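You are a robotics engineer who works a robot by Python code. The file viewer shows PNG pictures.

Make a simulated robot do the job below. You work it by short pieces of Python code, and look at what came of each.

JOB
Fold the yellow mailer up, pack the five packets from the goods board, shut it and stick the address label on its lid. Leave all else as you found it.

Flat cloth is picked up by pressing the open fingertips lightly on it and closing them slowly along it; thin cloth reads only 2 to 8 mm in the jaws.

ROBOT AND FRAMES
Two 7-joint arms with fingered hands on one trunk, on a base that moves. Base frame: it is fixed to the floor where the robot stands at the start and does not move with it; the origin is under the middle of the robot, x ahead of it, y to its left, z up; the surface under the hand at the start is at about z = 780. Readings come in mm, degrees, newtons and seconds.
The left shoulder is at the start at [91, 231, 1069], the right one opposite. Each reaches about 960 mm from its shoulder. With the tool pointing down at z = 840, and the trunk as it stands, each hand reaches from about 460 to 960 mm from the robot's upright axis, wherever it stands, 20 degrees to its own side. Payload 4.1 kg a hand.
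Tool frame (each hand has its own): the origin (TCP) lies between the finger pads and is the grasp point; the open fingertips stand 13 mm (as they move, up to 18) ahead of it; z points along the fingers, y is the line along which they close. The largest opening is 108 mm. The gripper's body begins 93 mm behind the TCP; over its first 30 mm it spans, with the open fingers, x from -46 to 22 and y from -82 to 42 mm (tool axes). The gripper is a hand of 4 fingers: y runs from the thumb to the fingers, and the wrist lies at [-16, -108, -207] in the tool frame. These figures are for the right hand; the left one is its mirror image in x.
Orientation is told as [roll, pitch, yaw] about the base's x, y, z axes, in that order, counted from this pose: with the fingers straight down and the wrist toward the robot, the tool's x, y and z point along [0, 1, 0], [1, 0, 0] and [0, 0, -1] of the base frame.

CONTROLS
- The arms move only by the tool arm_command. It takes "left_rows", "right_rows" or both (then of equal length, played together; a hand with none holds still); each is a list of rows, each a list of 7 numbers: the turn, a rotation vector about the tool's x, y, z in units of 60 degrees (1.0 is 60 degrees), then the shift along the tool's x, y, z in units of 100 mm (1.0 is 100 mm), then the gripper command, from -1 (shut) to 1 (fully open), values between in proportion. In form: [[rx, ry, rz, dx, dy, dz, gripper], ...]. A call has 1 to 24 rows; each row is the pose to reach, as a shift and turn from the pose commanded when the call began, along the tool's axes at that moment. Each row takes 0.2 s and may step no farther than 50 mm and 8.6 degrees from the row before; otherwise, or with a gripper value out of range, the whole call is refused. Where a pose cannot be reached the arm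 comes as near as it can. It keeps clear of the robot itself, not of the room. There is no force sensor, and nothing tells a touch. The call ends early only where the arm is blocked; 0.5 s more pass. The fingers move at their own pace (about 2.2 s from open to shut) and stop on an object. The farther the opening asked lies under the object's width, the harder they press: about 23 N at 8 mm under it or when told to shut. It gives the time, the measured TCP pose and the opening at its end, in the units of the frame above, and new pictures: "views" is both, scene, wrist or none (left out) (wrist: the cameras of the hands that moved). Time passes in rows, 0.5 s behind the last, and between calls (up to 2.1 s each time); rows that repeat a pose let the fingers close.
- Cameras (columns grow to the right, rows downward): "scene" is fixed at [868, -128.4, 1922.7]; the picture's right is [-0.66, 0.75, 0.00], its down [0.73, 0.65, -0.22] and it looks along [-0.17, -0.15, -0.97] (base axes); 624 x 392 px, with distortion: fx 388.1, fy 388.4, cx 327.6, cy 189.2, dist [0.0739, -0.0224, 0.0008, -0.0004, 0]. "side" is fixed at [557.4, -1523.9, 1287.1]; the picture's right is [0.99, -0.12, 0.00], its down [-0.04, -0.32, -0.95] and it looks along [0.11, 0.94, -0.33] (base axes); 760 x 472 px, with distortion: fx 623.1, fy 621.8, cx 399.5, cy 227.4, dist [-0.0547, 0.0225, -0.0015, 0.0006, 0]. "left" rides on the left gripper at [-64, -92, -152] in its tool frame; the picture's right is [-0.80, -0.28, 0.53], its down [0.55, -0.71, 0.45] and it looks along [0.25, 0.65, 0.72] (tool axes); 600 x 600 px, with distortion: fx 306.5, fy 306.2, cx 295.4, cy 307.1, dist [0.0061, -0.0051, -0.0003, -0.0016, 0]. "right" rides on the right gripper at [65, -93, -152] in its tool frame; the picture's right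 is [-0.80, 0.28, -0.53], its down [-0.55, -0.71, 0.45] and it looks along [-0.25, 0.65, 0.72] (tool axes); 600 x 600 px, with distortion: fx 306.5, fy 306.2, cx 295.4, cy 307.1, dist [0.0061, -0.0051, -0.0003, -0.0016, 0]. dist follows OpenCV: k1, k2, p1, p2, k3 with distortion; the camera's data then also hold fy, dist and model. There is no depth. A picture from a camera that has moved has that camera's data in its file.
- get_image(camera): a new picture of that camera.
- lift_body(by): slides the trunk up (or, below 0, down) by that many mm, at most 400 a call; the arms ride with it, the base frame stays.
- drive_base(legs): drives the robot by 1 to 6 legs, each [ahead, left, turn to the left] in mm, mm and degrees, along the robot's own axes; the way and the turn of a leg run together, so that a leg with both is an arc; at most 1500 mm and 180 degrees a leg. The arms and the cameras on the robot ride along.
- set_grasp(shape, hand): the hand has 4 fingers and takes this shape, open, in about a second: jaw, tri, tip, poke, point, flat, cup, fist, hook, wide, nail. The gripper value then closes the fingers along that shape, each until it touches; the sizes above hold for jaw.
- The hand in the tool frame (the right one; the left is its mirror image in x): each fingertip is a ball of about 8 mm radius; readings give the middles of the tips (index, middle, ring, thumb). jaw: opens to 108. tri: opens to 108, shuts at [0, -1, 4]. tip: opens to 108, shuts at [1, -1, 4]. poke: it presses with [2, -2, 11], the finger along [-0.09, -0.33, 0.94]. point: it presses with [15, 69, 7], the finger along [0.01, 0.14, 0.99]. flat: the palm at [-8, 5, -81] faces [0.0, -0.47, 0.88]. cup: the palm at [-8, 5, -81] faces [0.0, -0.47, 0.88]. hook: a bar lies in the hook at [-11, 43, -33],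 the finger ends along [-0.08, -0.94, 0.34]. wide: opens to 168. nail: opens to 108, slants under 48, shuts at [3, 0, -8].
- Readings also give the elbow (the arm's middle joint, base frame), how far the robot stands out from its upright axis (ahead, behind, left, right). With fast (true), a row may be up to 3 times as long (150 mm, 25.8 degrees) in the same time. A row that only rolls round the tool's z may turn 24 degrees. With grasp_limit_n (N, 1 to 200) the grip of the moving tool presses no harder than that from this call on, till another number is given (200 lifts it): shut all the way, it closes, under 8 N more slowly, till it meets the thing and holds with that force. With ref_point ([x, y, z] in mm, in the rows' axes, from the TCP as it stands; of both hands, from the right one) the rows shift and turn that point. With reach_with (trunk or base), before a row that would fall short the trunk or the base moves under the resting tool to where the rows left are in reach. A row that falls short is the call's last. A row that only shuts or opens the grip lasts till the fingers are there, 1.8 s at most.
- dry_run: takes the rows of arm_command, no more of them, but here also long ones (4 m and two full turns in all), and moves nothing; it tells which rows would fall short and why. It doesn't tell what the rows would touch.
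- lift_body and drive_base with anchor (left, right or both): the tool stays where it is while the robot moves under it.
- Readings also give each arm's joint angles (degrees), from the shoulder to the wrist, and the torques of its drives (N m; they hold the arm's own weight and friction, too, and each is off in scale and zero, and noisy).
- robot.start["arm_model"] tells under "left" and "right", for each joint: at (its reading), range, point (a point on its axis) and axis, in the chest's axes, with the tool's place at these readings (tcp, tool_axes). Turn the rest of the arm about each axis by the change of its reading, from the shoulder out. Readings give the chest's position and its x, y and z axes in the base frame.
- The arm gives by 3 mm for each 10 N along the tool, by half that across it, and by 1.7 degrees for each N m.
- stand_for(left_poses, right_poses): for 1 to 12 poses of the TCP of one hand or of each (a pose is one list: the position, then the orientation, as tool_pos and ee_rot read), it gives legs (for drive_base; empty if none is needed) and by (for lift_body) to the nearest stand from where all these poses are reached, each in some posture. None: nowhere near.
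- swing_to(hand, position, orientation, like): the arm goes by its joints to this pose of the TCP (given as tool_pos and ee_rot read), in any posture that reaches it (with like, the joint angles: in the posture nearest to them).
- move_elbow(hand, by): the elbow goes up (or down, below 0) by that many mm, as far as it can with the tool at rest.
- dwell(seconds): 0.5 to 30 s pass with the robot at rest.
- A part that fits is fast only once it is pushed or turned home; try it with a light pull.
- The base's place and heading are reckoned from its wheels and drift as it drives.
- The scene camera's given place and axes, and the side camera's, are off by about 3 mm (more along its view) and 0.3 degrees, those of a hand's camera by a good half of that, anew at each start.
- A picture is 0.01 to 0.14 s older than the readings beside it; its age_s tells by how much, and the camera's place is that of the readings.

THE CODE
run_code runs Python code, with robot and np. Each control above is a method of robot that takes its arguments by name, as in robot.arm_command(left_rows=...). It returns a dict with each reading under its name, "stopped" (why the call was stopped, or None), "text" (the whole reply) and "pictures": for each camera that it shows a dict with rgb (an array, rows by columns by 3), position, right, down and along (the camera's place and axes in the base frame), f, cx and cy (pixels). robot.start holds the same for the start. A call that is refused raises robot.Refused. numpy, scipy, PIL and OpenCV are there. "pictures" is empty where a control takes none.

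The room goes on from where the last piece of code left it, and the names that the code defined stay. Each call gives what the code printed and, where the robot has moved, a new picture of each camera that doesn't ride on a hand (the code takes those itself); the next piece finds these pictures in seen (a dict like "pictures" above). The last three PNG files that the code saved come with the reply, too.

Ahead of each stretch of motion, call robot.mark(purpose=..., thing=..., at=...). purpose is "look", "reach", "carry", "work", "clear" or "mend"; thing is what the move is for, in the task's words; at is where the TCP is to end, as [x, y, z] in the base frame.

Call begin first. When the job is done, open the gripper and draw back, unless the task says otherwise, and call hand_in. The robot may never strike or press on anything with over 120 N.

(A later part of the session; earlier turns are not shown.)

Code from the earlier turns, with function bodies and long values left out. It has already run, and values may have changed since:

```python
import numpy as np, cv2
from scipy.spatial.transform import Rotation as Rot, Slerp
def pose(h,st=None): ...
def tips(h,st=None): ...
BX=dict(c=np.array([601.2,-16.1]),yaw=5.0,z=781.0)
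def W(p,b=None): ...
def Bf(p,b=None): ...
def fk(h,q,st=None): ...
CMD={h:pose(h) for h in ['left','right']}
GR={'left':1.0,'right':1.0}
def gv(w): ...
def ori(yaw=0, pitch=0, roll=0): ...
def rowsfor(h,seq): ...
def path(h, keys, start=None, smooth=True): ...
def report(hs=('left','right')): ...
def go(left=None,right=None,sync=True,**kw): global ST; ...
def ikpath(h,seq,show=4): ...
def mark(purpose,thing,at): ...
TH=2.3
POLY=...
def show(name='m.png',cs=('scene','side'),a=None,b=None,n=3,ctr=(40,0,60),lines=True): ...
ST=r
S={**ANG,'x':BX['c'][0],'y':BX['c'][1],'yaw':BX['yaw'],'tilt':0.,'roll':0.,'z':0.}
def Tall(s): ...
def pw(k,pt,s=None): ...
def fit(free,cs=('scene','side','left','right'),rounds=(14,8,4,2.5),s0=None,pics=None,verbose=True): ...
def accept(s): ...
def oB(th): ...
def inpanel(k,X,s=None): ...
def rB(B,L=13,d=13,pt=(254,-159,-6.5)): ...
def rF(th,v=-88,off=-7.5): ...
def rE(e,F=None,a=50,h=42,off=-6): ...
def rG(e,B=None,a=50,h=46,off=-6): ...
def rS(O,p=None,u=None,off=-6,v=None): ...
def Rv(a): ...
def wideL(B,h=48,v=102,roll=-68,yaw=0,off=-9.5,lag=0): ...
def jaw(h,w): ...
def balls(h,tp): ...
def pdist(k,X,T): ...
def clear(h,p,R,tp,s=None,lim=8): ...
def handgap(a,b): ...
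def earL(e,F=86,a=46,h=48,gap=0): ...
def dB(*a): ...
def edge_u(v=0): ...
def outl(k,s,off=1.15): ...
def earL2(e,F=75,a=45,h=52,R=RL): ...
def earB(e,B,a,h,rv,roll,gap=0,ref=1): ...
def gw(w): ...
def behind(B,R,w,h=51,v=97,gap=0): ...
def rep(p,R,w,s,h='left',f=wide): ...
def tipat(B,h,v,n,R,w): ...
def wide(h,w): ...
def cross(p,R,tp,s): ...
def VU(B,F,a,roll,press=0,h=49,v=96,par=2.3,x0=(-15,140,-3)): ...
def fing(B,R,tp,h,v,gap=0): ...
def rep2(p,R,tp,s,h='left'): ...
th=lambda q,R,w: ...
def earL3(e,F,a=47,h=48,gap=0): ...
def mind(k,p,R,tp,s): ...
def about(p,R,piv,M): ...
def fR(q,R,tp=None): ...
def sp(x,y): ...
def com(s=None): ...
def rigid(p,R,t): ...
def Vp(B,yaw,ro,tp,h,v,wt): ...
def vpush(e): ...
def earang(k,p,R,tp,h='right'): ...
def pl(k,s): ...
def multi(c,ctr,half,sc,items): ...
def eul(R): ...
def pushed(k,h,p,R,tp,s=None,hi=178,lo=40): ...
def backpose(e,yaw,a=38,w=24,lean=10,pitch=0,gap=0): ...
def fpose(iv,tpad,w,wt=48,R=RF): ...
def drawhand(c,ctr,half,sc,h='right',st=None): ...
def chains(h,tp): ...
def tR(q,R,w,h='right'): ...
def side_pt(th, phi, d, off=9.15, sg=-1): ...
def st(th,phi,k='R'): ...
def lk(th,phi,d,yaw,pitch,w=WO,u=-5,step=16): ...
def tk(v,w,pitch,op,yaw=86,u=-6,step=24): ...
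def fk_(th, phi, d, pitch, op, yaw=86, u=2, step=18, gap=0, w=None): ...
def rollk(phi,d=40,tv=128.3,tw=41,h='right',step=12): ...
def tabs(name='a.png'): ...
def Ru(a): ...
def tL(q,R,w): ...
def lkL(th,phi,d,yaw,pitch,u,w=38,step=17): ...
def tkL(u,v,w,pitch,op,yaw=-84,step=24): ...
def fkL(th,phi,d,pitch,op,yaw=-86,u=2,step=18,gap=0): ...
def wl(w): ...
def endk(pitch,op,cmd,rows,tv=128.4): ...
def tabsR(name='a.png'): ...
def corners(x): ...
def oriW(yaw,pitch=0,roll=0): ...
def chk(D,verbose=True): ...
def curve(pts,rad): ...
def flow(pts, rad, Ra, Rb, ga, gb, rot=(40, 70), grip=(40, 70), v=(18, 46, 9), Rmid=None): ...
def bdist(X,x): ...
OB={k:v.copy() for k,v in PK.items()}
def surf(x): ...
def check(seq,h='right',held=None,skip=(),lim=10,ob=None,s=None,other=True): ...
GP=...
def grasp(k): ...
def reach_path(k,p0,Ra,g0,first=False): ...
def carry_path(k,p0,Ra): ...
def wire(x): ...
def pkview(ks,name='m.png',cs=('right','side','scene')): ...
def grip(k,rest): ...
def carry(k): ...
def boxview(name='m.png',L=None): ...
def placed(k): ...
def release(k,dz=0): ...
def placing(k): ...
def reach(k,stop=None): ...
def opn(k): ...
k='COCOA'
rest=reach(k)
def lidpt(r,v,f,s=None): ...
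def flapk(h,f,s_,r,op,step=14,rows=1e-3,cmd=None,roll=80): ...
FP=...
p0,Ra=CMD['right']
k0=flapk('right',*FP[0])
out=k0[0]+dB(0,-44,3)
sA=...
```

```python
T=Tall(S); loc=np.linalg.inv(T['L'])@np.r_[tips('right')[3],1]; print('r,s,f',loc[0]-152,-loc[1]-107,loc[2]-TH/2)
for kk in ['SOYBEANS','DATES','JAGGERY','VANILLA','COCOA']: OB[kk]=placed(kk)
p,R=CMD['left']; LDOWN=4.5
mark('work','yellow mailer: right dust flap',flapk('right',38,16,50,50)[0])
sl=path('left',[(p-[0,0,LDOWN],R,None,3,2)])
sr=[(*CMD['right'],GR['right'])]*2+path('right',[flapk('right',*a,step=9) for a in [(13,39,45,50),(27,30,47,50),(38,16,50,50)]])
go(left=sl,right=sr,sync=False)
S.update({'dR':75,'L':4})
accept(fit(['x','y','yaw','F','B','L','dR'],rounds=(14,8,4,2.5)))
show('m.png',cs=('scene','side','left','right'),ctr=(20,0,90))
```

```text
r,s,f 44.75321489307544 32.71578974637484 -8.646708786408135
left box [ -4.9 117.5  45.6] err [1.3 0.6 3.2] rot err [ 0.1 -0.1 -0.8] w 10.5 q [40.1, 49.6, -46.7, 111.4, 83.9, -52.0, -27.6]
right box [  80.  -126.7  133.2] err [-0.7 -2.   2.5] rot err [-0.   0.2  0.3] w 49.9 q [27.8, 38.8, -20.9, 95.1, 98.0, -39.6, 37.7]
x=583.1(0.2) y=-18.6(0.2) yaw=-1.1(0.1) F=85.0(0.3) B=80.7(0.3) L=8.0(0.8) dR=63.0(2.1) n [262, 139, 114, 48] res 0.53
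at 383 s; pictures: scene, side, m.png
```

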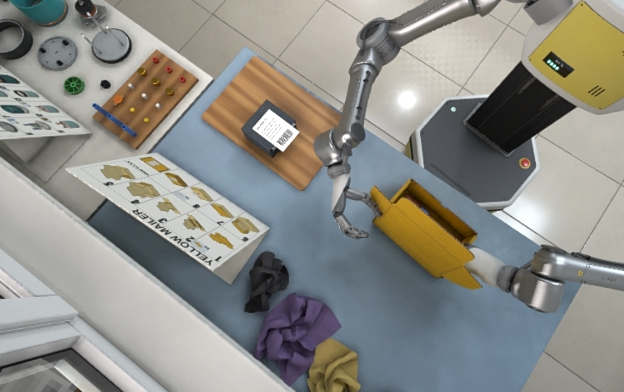

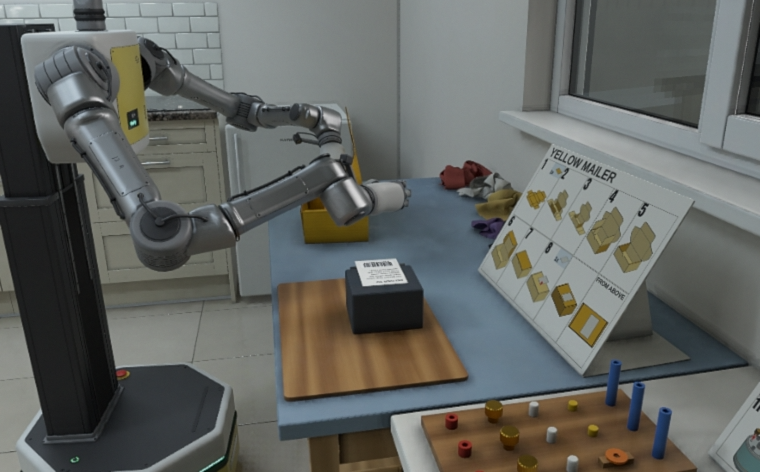

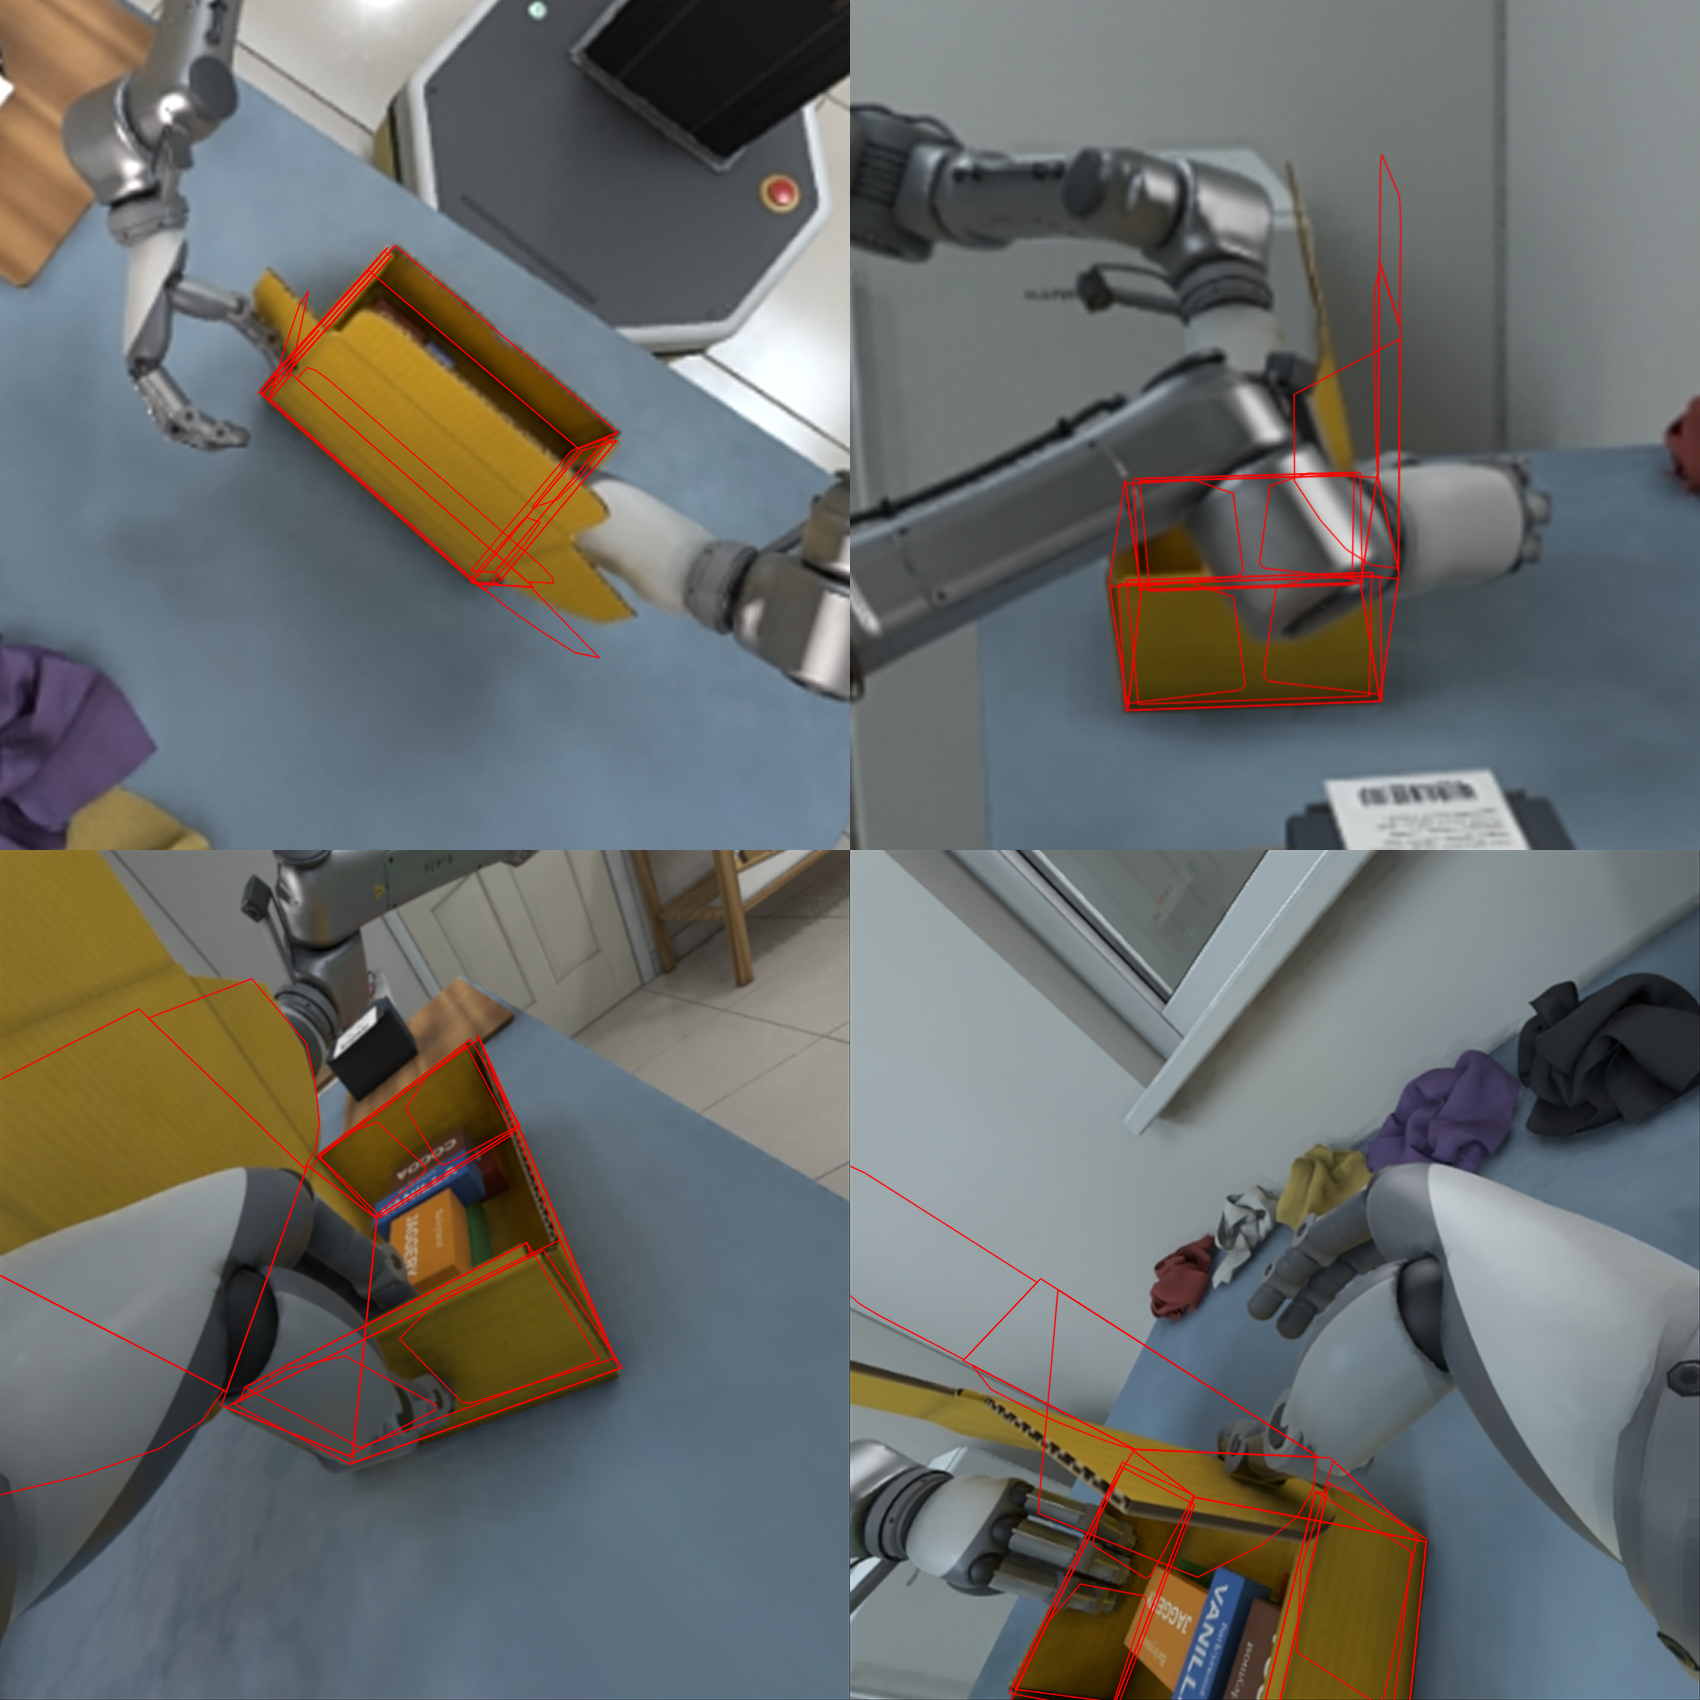

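```python
S.update({'dR':18,'L':20,'B':84})
accept(fit(['x','y','yaw','F','B','L','dR','dL','T'],rounds=(14,8,4,2.5)))
show('m.png',cs=('scene','side','left','right'),ctr=(20,0,90))
T=Tall(S); loc=np.linalg.inv(T['L'])@np.r_[tips('right')[3],1]; print('r,s,f',loc[0]-152,-loc[1]-107,loc[2]-TH/2)
print(Bf(tips('left')).round(1),clear('left',*pose('left'),ST['left_fingertips'],lim=25),clear('right',*pose('right'),ST['right_fingertips'],lim=15))
```

```text
x=583.5(0.2) y=-19.0(0.2) yaw=-1.1(0.1) F=84.6(0.3) B=90.0(0.4) L=10.4(0.6) dR=17.5(0.6) dL=1.3(0.5) T=0.5(1.3) n [260, 201, 120, 136] res 0.60
r,s,f 52.02683623317273 8.95506169262822 -6.9221632788935725
[[-13.  107.9  43. ]
 [  5.9 107.6  44.6]
 [ 23.3 107.6  48.4]
 [ -9.2 127.3  42.7]] ['L:palm0.0 23', 'eBL:ring3.0 -2', 'eFL:index3.0 -3', 'dL:palm0.0 17', 'oL:thumb3.0 0', 'sL:ring1.5 7', 'iL:index3.0 -6'] ['L:thumb3.0 3', 'dR:thumb3.0 0']
at 383 s; pictures: m.png
```

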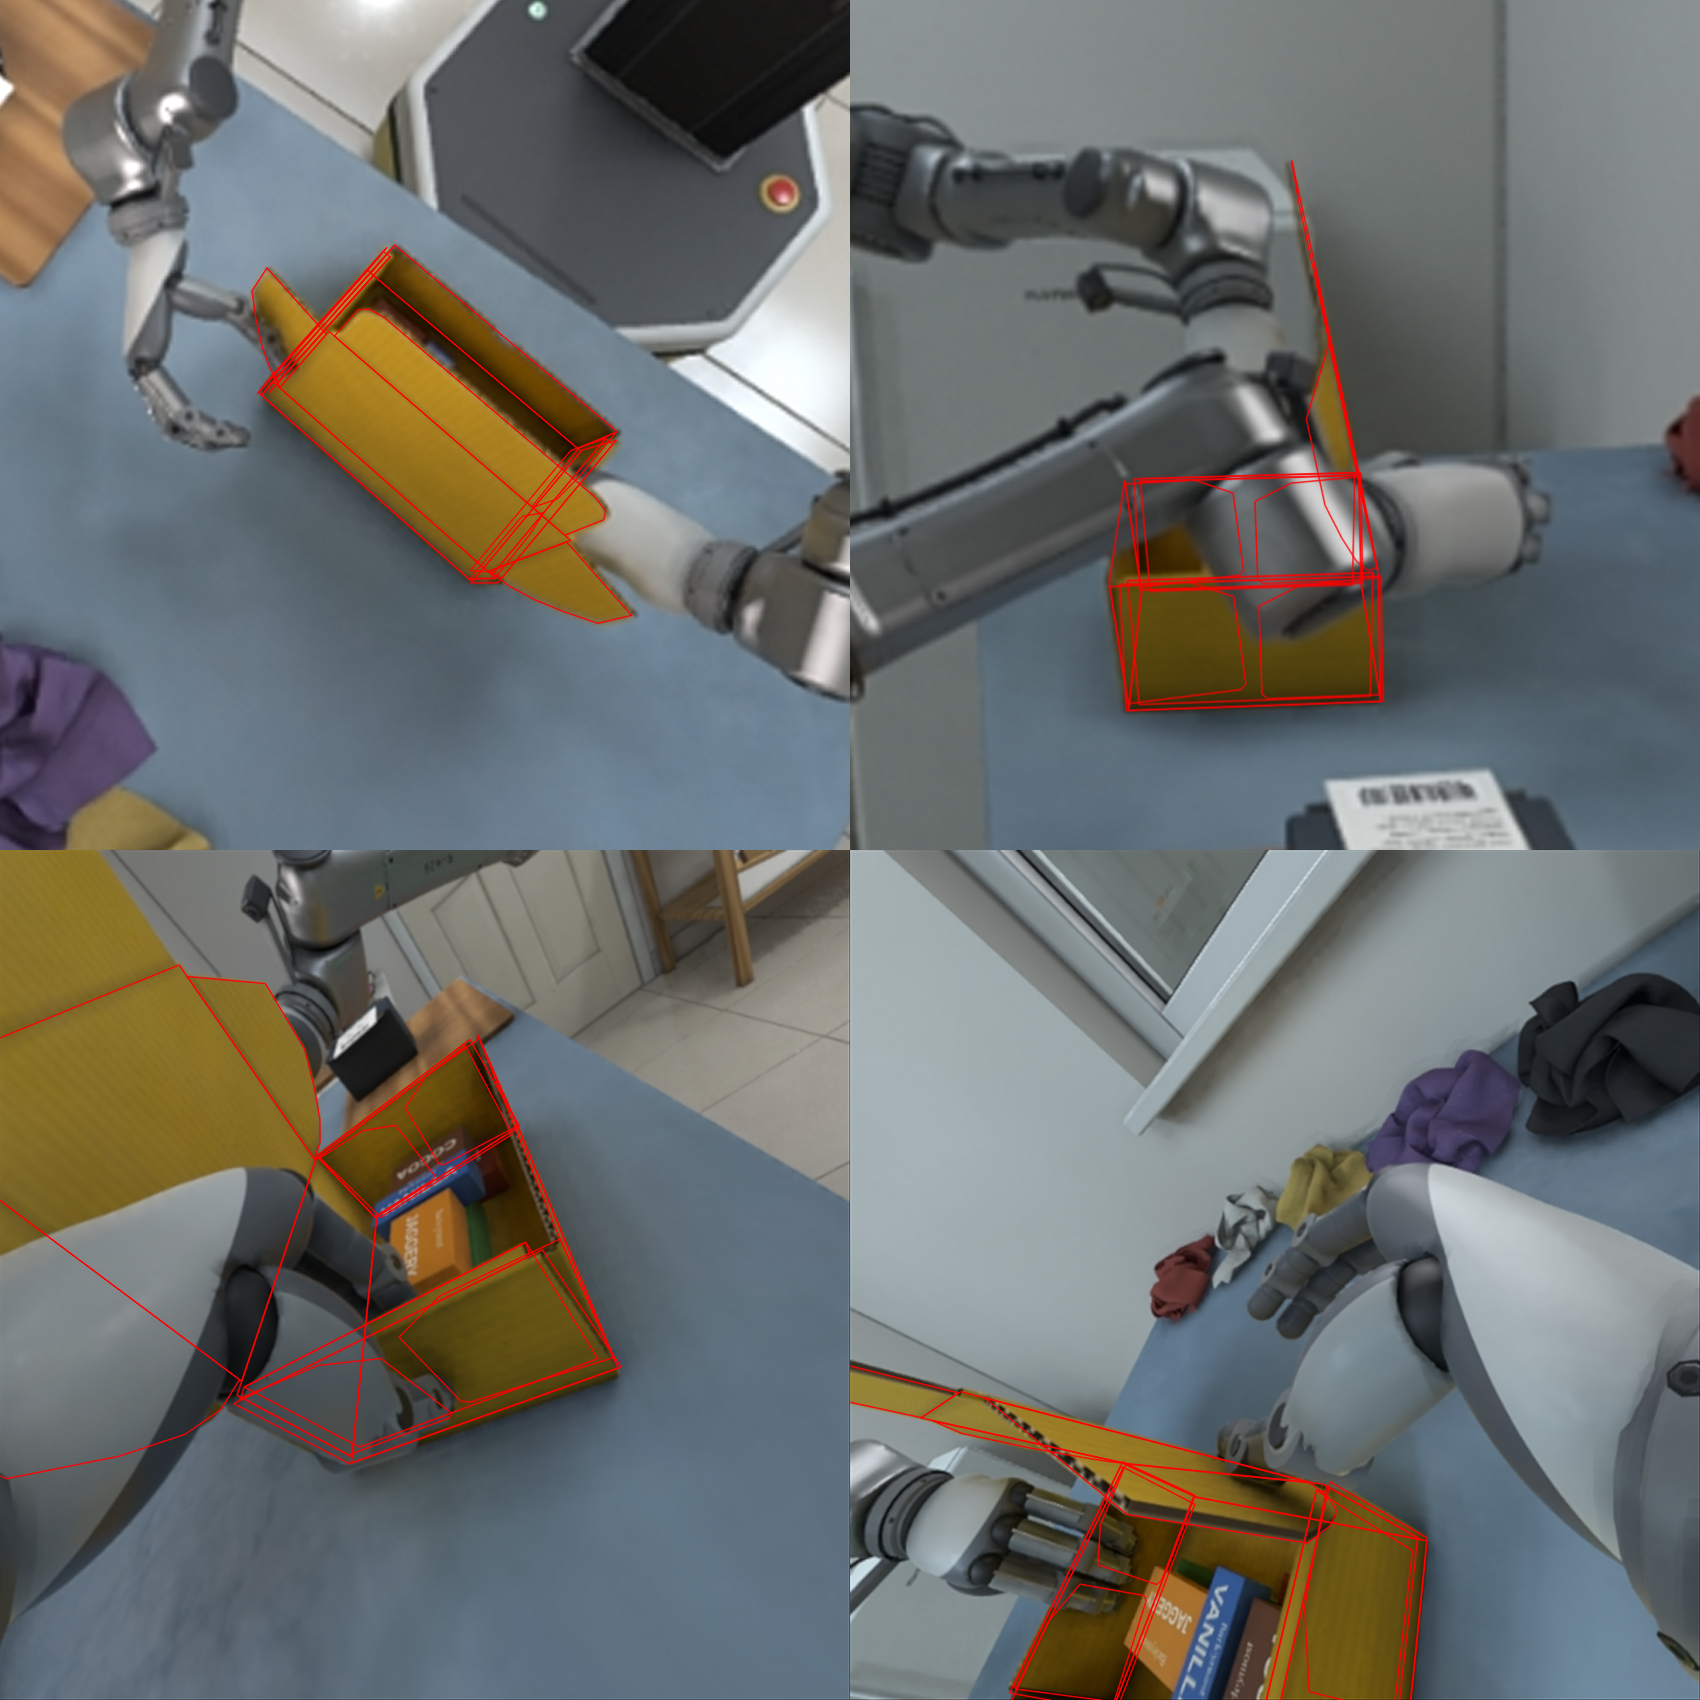

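```python
h0=lidpt(50,-107,0); ax=lidpt(100,-107,0)-h0; ax/=np.linalg.norm(ax)
p,R=CMD['right']; ks=[]
for a in (10,20,32):
    M=Rot.from_rotvec(-ax*np.radians(a)).as_matrix(); p2,R2=about(p,R,h0,M); ks.append((p2,R2,None,10,2))
    print(a,pushed('dR','right',p2,R2,ST['right_fingertips'],lo=-10),[c for c in clear('right',p2,R2,ST['right_fingertips'],lim=15) if c[:2]!='dR'],Bf(p2+R2@[-16,-108,-207]).round(0))
s=path('right',ks); _=ikpath('right',s,2); print(check(s,lim=30,skip=list(POLY)))
```

```text
10 (35, 'thumb3.0', [201.0, -110.0, -8.0]) ['L:thumb3.0 1'] [ -17. -320.  152.]
20 (45, 'thumb3.0', [201.0, -110.0, -8.0]) ['L:thumb3.0 1'] [ -52. -303.  145.]
32 (57, 'thumb3.0', [201.0, -110.0, -8.0]) ['L:thumb3.0 1'] [ -90. -276.  138.]
0 [ 25.  38. -22.  99.  90. -34.  45.] err 0.0 elbow [ 254. -455.  914.]
2 [ 18.  32. -18. 105.  67. -30.  62.] err 0.0 elbow [ 218. -428.  874.]
4 [ 12.  20. -12. 109.  44. -34.  73.] err 0.0 elbow [ 181. -361.  828.]
5 [ 10.  13.  -9. 111.  34. -35.  76.] err 0.0 elbow [ 165. -318.  811.]
{}
at 383 s; pictures: none, as the robot has not moved
```

```python
import inspect
print(S)
print(BX)
report() if 'report' in globals() else None
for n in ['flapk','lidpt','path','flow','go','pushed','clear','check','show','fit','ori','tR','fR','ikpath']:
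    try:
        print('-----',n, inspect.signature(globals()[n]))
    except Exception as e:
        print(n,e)
```

```text
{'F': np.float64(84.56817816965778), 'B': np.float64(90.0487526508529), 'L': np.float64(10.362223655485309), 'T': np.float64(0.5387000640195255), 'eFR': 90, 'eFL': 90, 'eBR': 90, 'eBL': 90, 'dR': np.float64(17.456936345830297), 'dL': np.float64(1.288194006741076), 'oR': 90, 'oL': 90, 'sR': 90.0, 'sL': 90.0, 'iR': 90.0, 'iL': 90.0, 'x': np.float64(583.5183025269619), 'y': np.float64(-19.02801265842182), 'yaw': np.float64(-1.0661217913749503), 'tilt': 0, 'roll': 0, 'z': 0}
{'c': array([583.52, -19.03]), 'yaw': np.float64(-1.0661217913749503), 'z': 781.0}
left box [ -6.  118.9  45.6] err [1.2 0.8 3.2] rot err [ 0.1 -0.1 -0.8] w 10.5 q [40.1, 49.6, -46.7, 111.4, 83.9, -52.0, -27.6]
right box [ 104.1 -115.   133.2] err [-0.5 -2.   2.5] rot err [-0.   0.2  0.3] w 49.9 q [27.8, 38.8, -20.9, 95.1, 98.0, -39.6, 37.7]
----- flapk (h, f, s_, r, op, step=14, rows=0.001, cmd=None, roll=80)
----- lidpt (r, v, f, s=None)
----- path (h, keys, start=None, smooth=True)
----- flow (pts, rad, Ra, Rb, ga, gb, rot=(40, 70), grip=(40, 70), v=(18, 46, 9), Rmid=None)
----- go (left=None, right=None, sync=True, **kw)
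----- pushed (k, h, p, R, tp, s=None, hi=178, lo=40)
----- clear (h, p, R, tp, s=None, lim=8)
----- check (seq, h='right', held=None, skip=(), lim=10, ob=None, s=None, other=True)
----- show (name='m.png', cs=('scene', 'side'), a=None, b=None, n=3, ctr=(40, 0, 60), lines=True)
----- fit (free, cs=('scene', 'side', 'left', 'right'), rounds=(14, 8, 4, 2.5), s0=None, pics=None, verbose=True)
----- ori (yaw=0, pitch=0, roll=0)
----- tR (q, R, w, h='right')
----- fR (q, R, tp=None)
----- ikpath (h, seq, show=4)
at 383 s; pictures: none, as the robot has not moved
```

```python
print(FP)
print(ks if 'ks' in globals() else None)
print(h0,ax)
show('m.png',cs=('scene','side'),ctr=(60,0,110))
show('m2.png',cs=('left','right'),ctr=(74,-100,130))
```

```text
[(-22, 46, 42, 50), (0, 44, 42, 50), (27, 43, 44, 50), (42, 30, 52, 50), (51, 10, 62, 50), (50, -12, 72, 46), (42, -32, 82, 35), (29, -46, 88, 22), (19, -52, 92, 12)]
[(array([ 684.27, -140.63,  911.45]), array([[ 0.08,  0.99,  0.07],
       [ 0.14, -0.08,  0.99],
       [ 0.99, -0.07, -0.14]]), None, 10, 2), (array([ 681.42, -146.96,  910.95]), array([[ 0.1 ,  0.97,  0.24],
       [ 0.09, -0.25,  0.96],
       [ 0.99, -0.07, -0.11]]), None, 10, 2), (array([ 676.63, -153.75,  910.09]), array([[ 0.11,  0.89,  0.43],
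       [ 0.03, -0.44,  0.9 ],
       [ 0.99, -0.09, -0.08]]), None, 10, 2)]
[ 646.41 -127.22  909.33] [-0.18  0.    0.98]
at 383 s; pictures: m.png, m2.png
```

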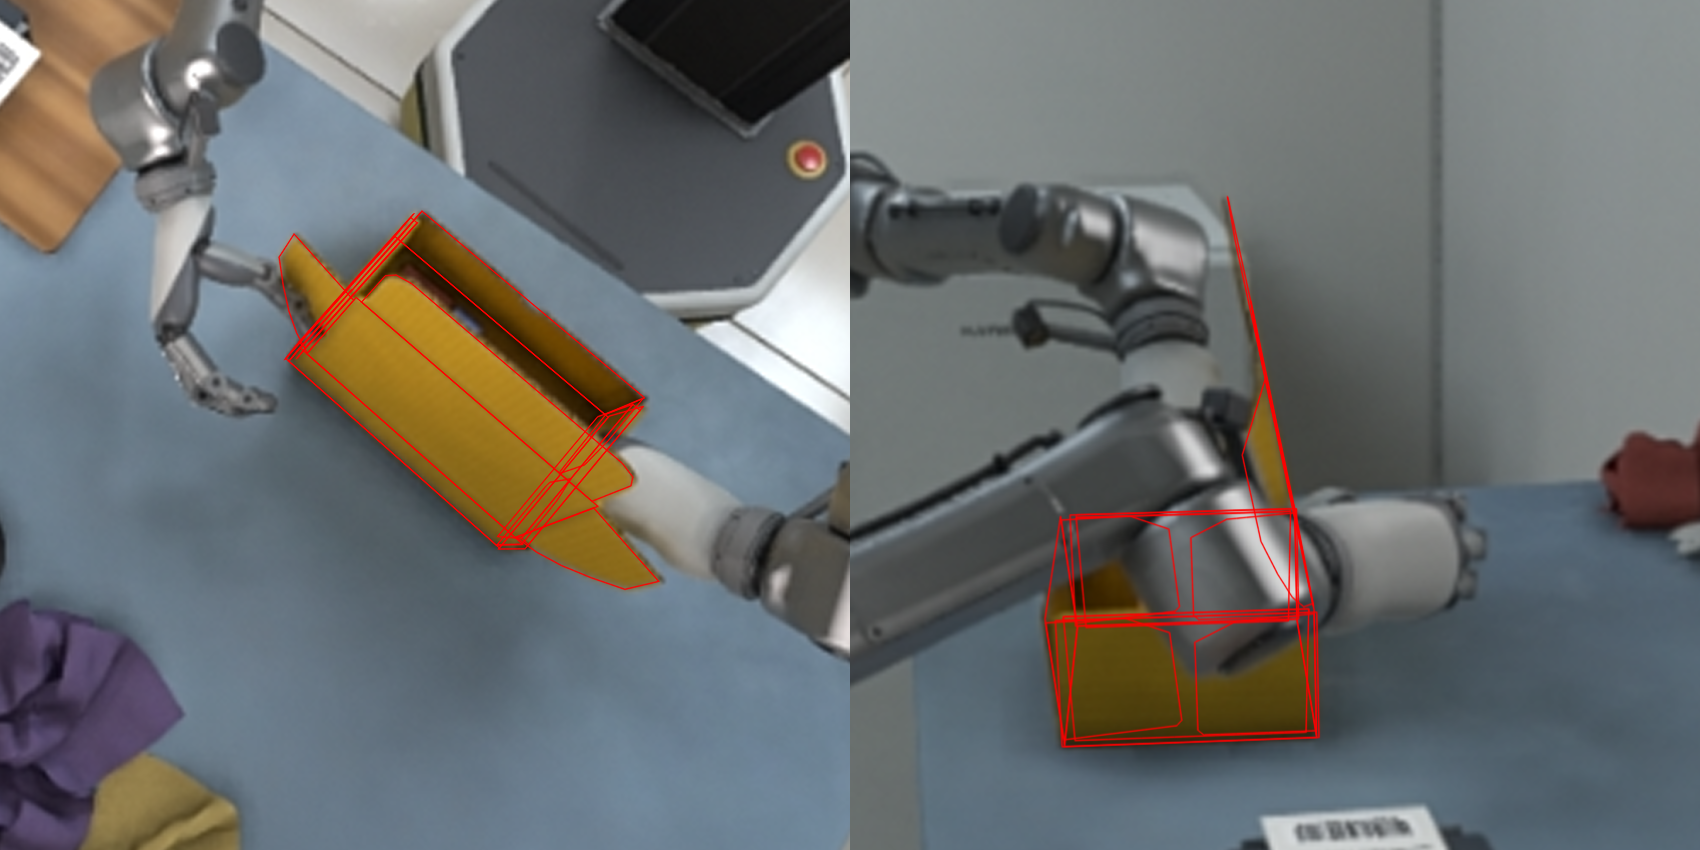

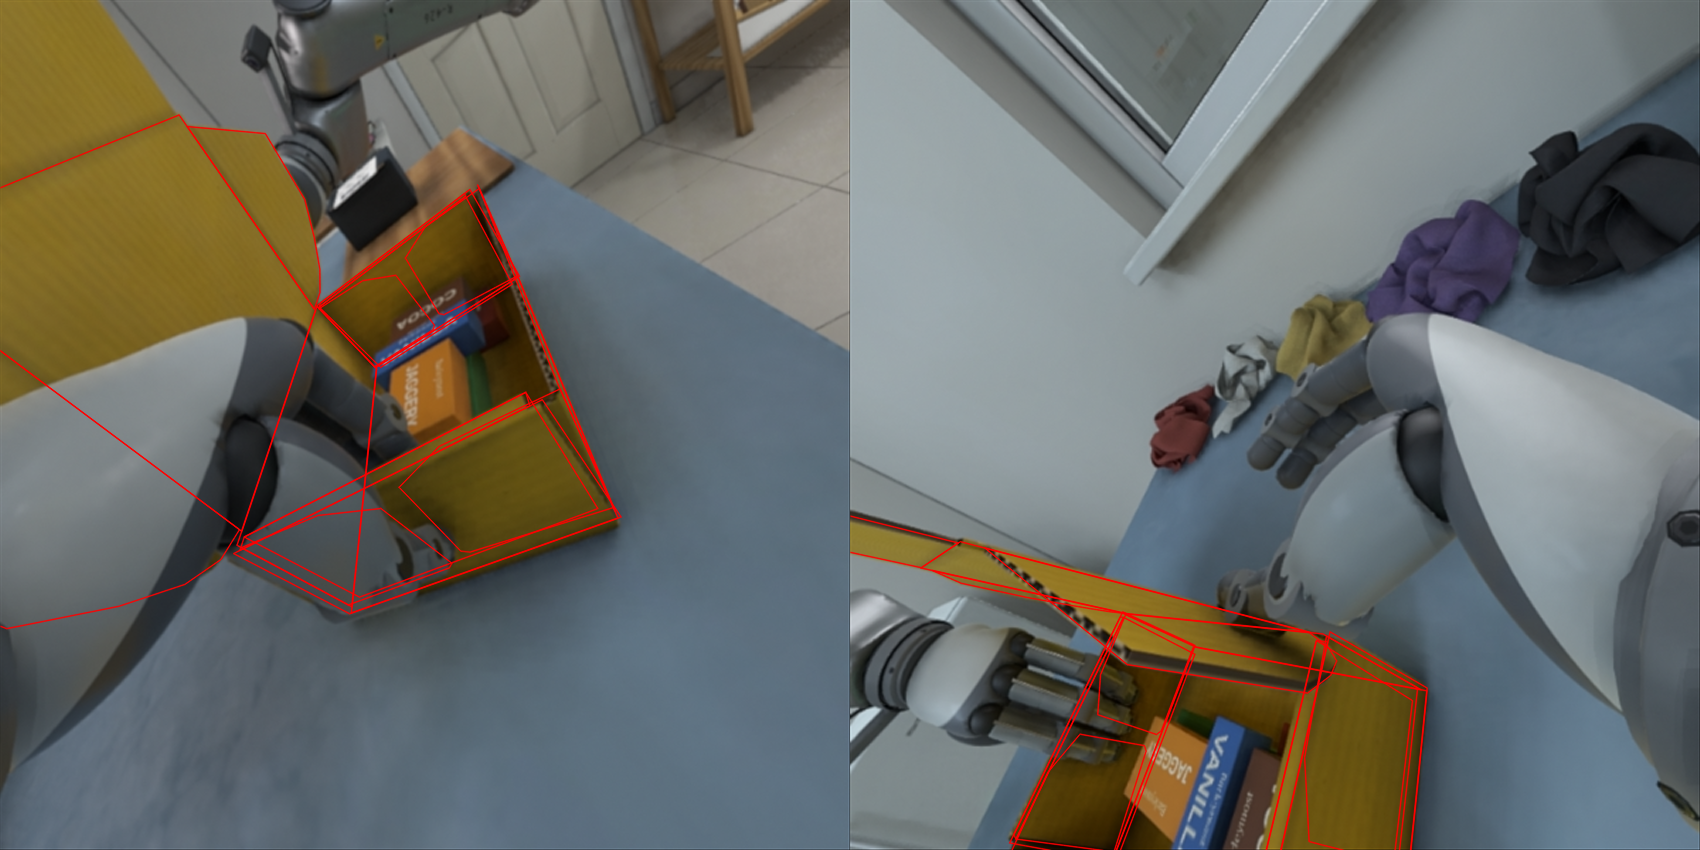

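```python
s=path('right',ks)
qs=ikpath('right',s,1)
for q in qs[::2]+[qs[-1]]:
    J=fk('right',q)[2]; print(np.array(J)[3:].round(0).tolist())
print(np.array(fk('right',np.array(ST['right_joint angles']))[2]).round(0))
print(robot.dry_run(right_rows=rowsfor('right',s))['text'])
```

```text
0 [ 25.  38. -22.  99.  90. -34.  45.] err 0.0 elbow [ 254. -455.  914.]
1 [ 22.  37. -21. 102.  79. -30.  54.] err 0.0 elbow [ 236. -448.  898.]
2 [ 18.  32. -18. 105.  67. -30.  62.] err 0.0 elbow [ 218. -428.  874.]
3 [ 15.  27. -15. 107.  55. -32.  68.] err 0.0 elbow [ 200. -400.  851.]
4 [ 12.  20. -12. 109.  44. -34.  73.] err 0.0 elbow [ 181. -361.  828.]
5 [ 10.  13.  -9. 111.  34. -35.  76.] err 0.0 elbow [ 165. -318.  811.]
[[254.0, -455.0, 914.0], [358.0, -420.0, 921.0], [579.0, -344.0, 936.0], [611.0, -301.0, 926.0]]
[[218.0, -428.0, 874.0], [321.0, -391.0, 885.0], [543.0, -330.0, 929.0], [582.0, -293.0, 921.0]]
[[181.0, -361.0, 828.0], [286.0, -332.0, 847.0], [506.0, -308.0, 922.0], [552.0, -278.0, 915.0]]
[[165.0, -318.0, 811.0], [271.0, -295.0, 833.0], [488.0, -293.0, 919.0], [537.0, -268.0, 913.0]]
[[  67. -165. 1174.]
 [  76. -238. 1177.]
 [ 126. -306. 1099.]
 [ 269. -454.  924.]
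 [ 374. -423.  932.]
 [ 596. -351.  943.]
 [ 625. -305.  933.]]
every row is in reach
right fingertips at the last pose, as now bent (base frame): [[708.0, -165.0, 916.0], [706.0, -165.0, 899.0], [702.0, -170.0, 881.0], [648.0, -138.0, 910.0]]
at 383 s; pictures: scene, side
```

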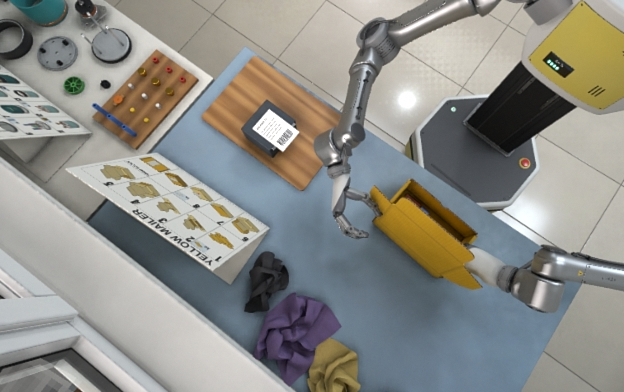

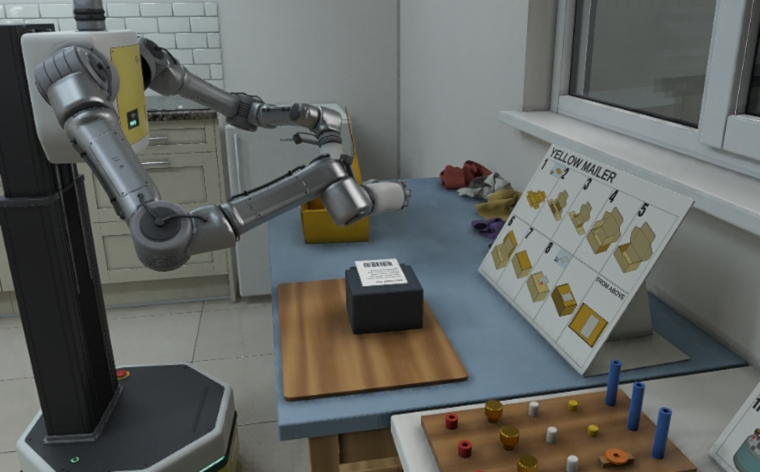

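```python
s=path('right',ks[:2])
mark('work','right dust flap of the yellow mailer',s[-1][0])
go(right=s)
show('m.png',cs=('scene','side','left','right'),ctr=(60,0,110))
```

```text
left box [ -5.7 118.8  45.5] err [1.5 0.7 3.1] rot err [ 0.  -0.1 -0.8] w 10.0 q [40.2, 49.6, -46.7, 111.3, 84.0, -52.0, -27.8]
right box [  99.4 -126.9  131.7] err [-0.9 -0.9  1.7] rot err [-0.  -0.   0.4] w 50.3 q [16.1, 31.4, -19.3, 107.6, 54.1, -27.6, 73.2]
at 384 s; pictures: scene, side, m.png
```

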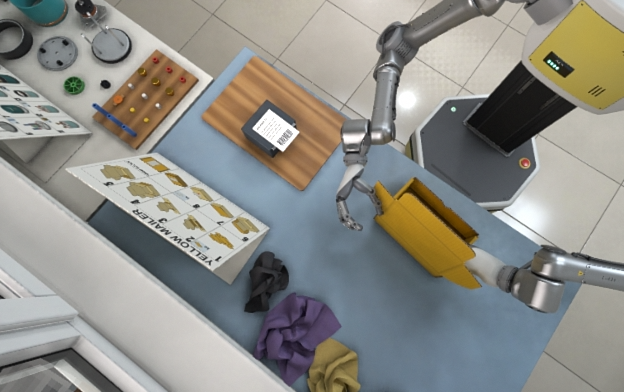

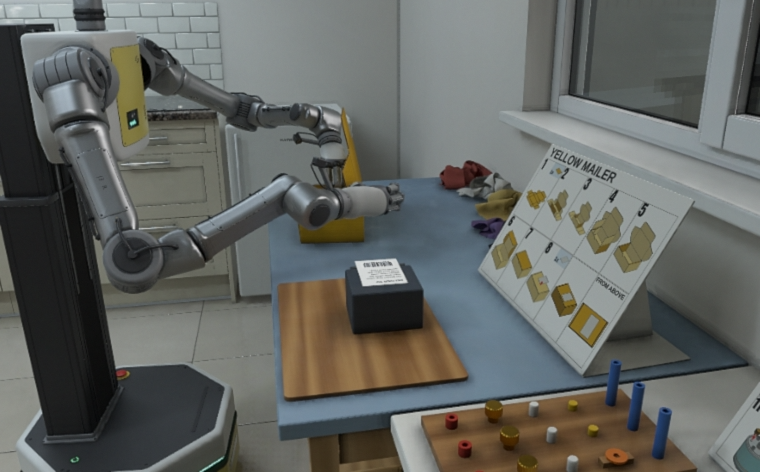

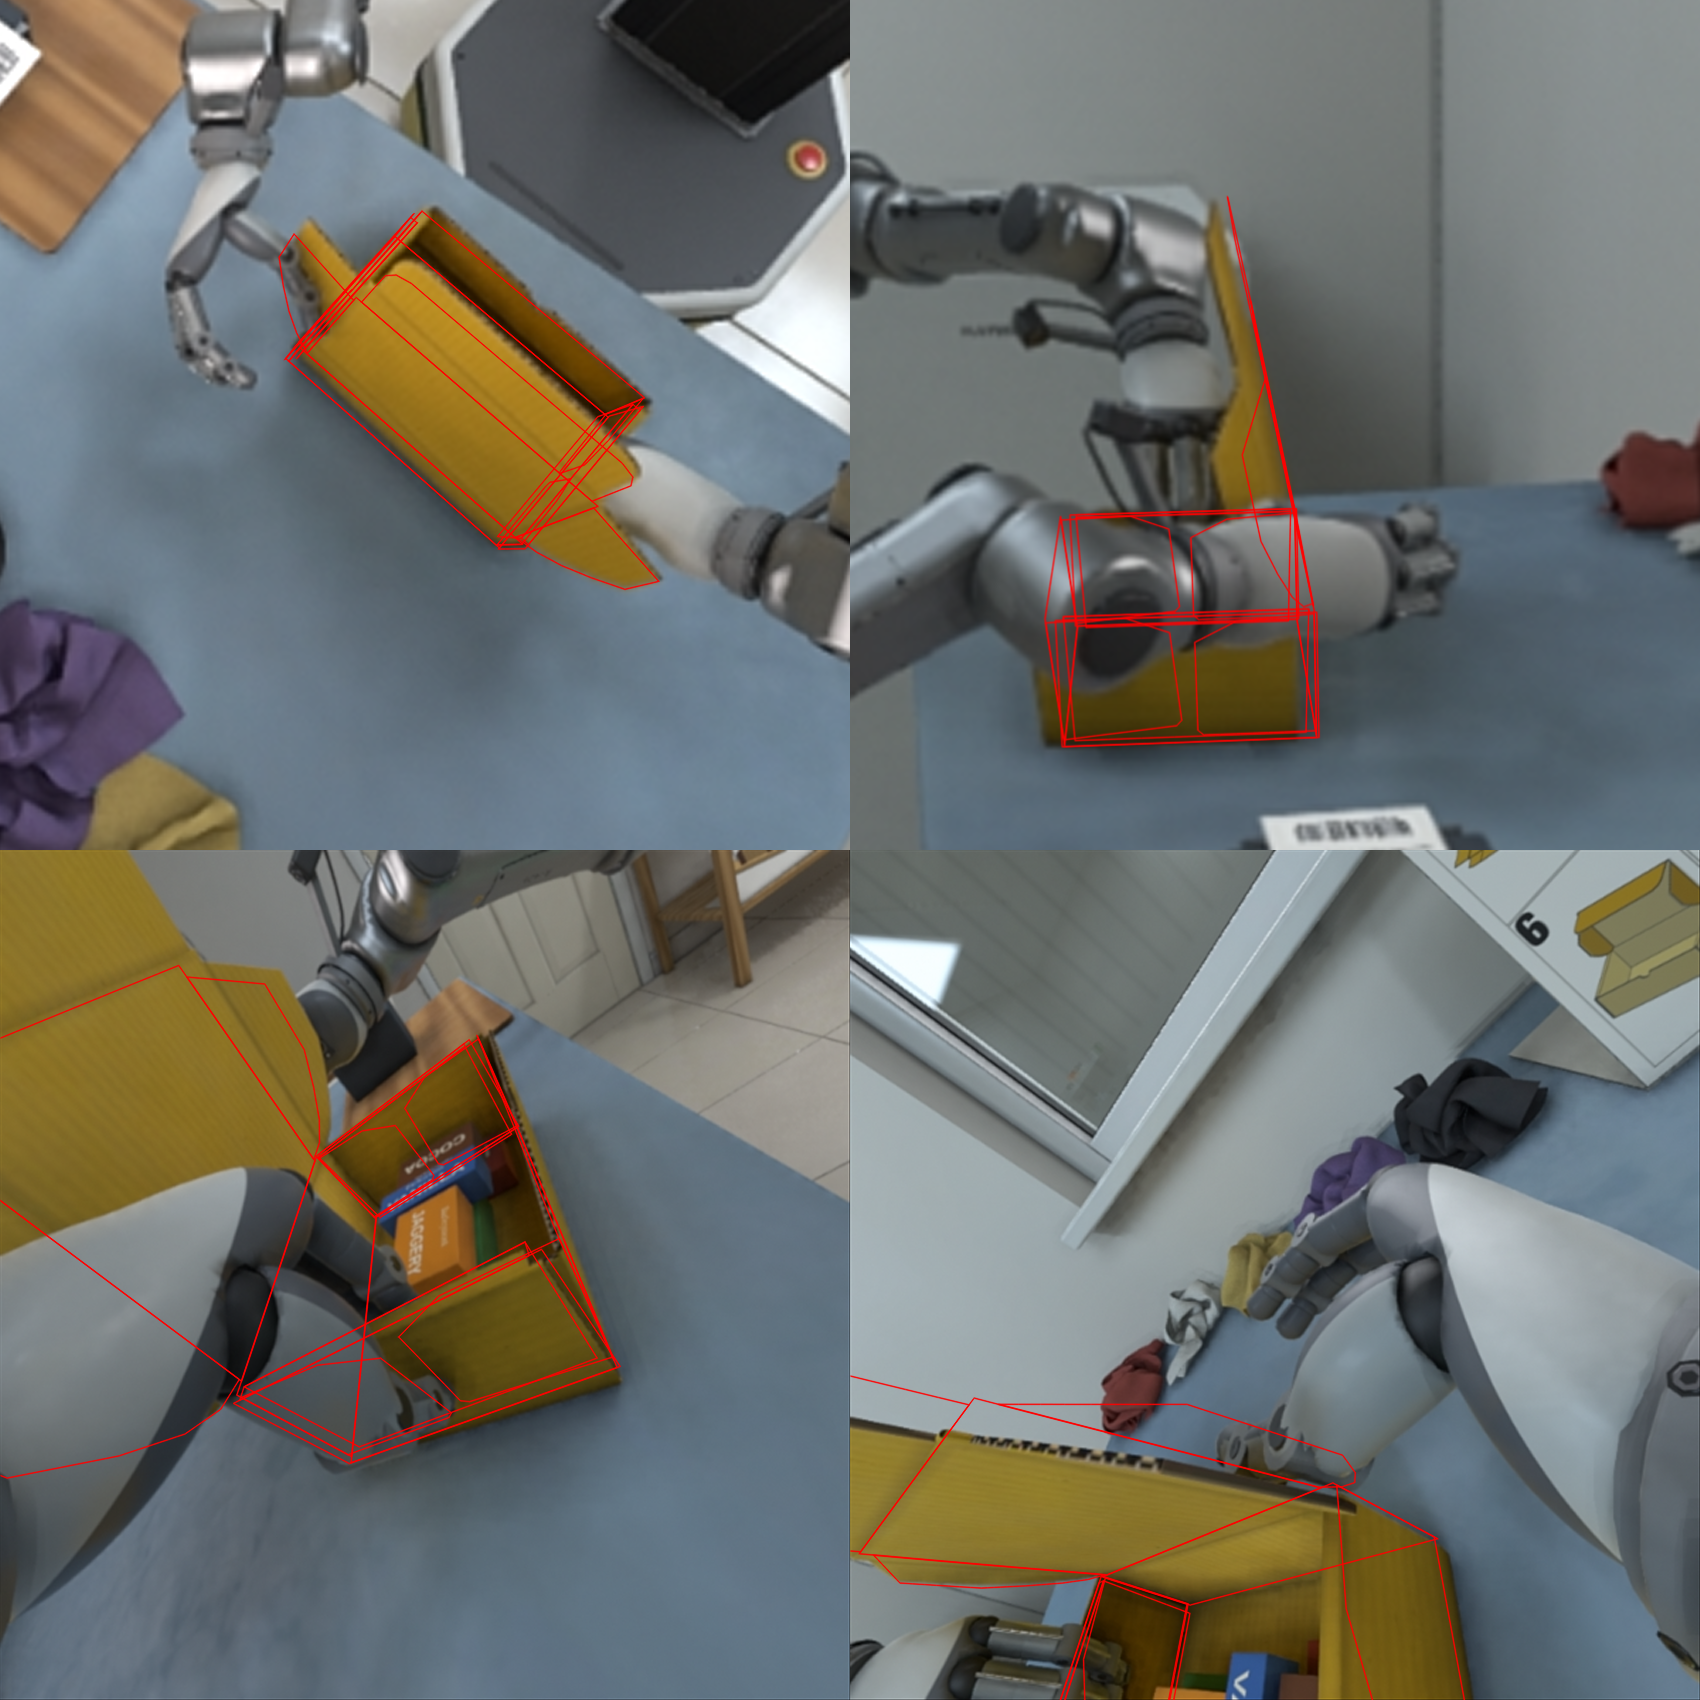

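```python
s0={**S,'yaw':-4.0,'x':S['x']-5.5,'y':S['y']+0.3,'dR':21,'L':11}
r=fit(['x','y','yaw','L','dR','B','dL'],s0=s0)
accept(r)
show('m.png',cs=('scene','side','left','right'),ctr=(60,0,110))
```

```text
x=578.3(0.1) y=-18.0(0.2) yaw=-3.4(0.1) L=13.4(0.6) dR=19.6(0.6) B=89.5(0.4) dL=2.9(0.5) n [261, 234, 140, 56] res 0.60
at 384 s; pictures: m.png
```

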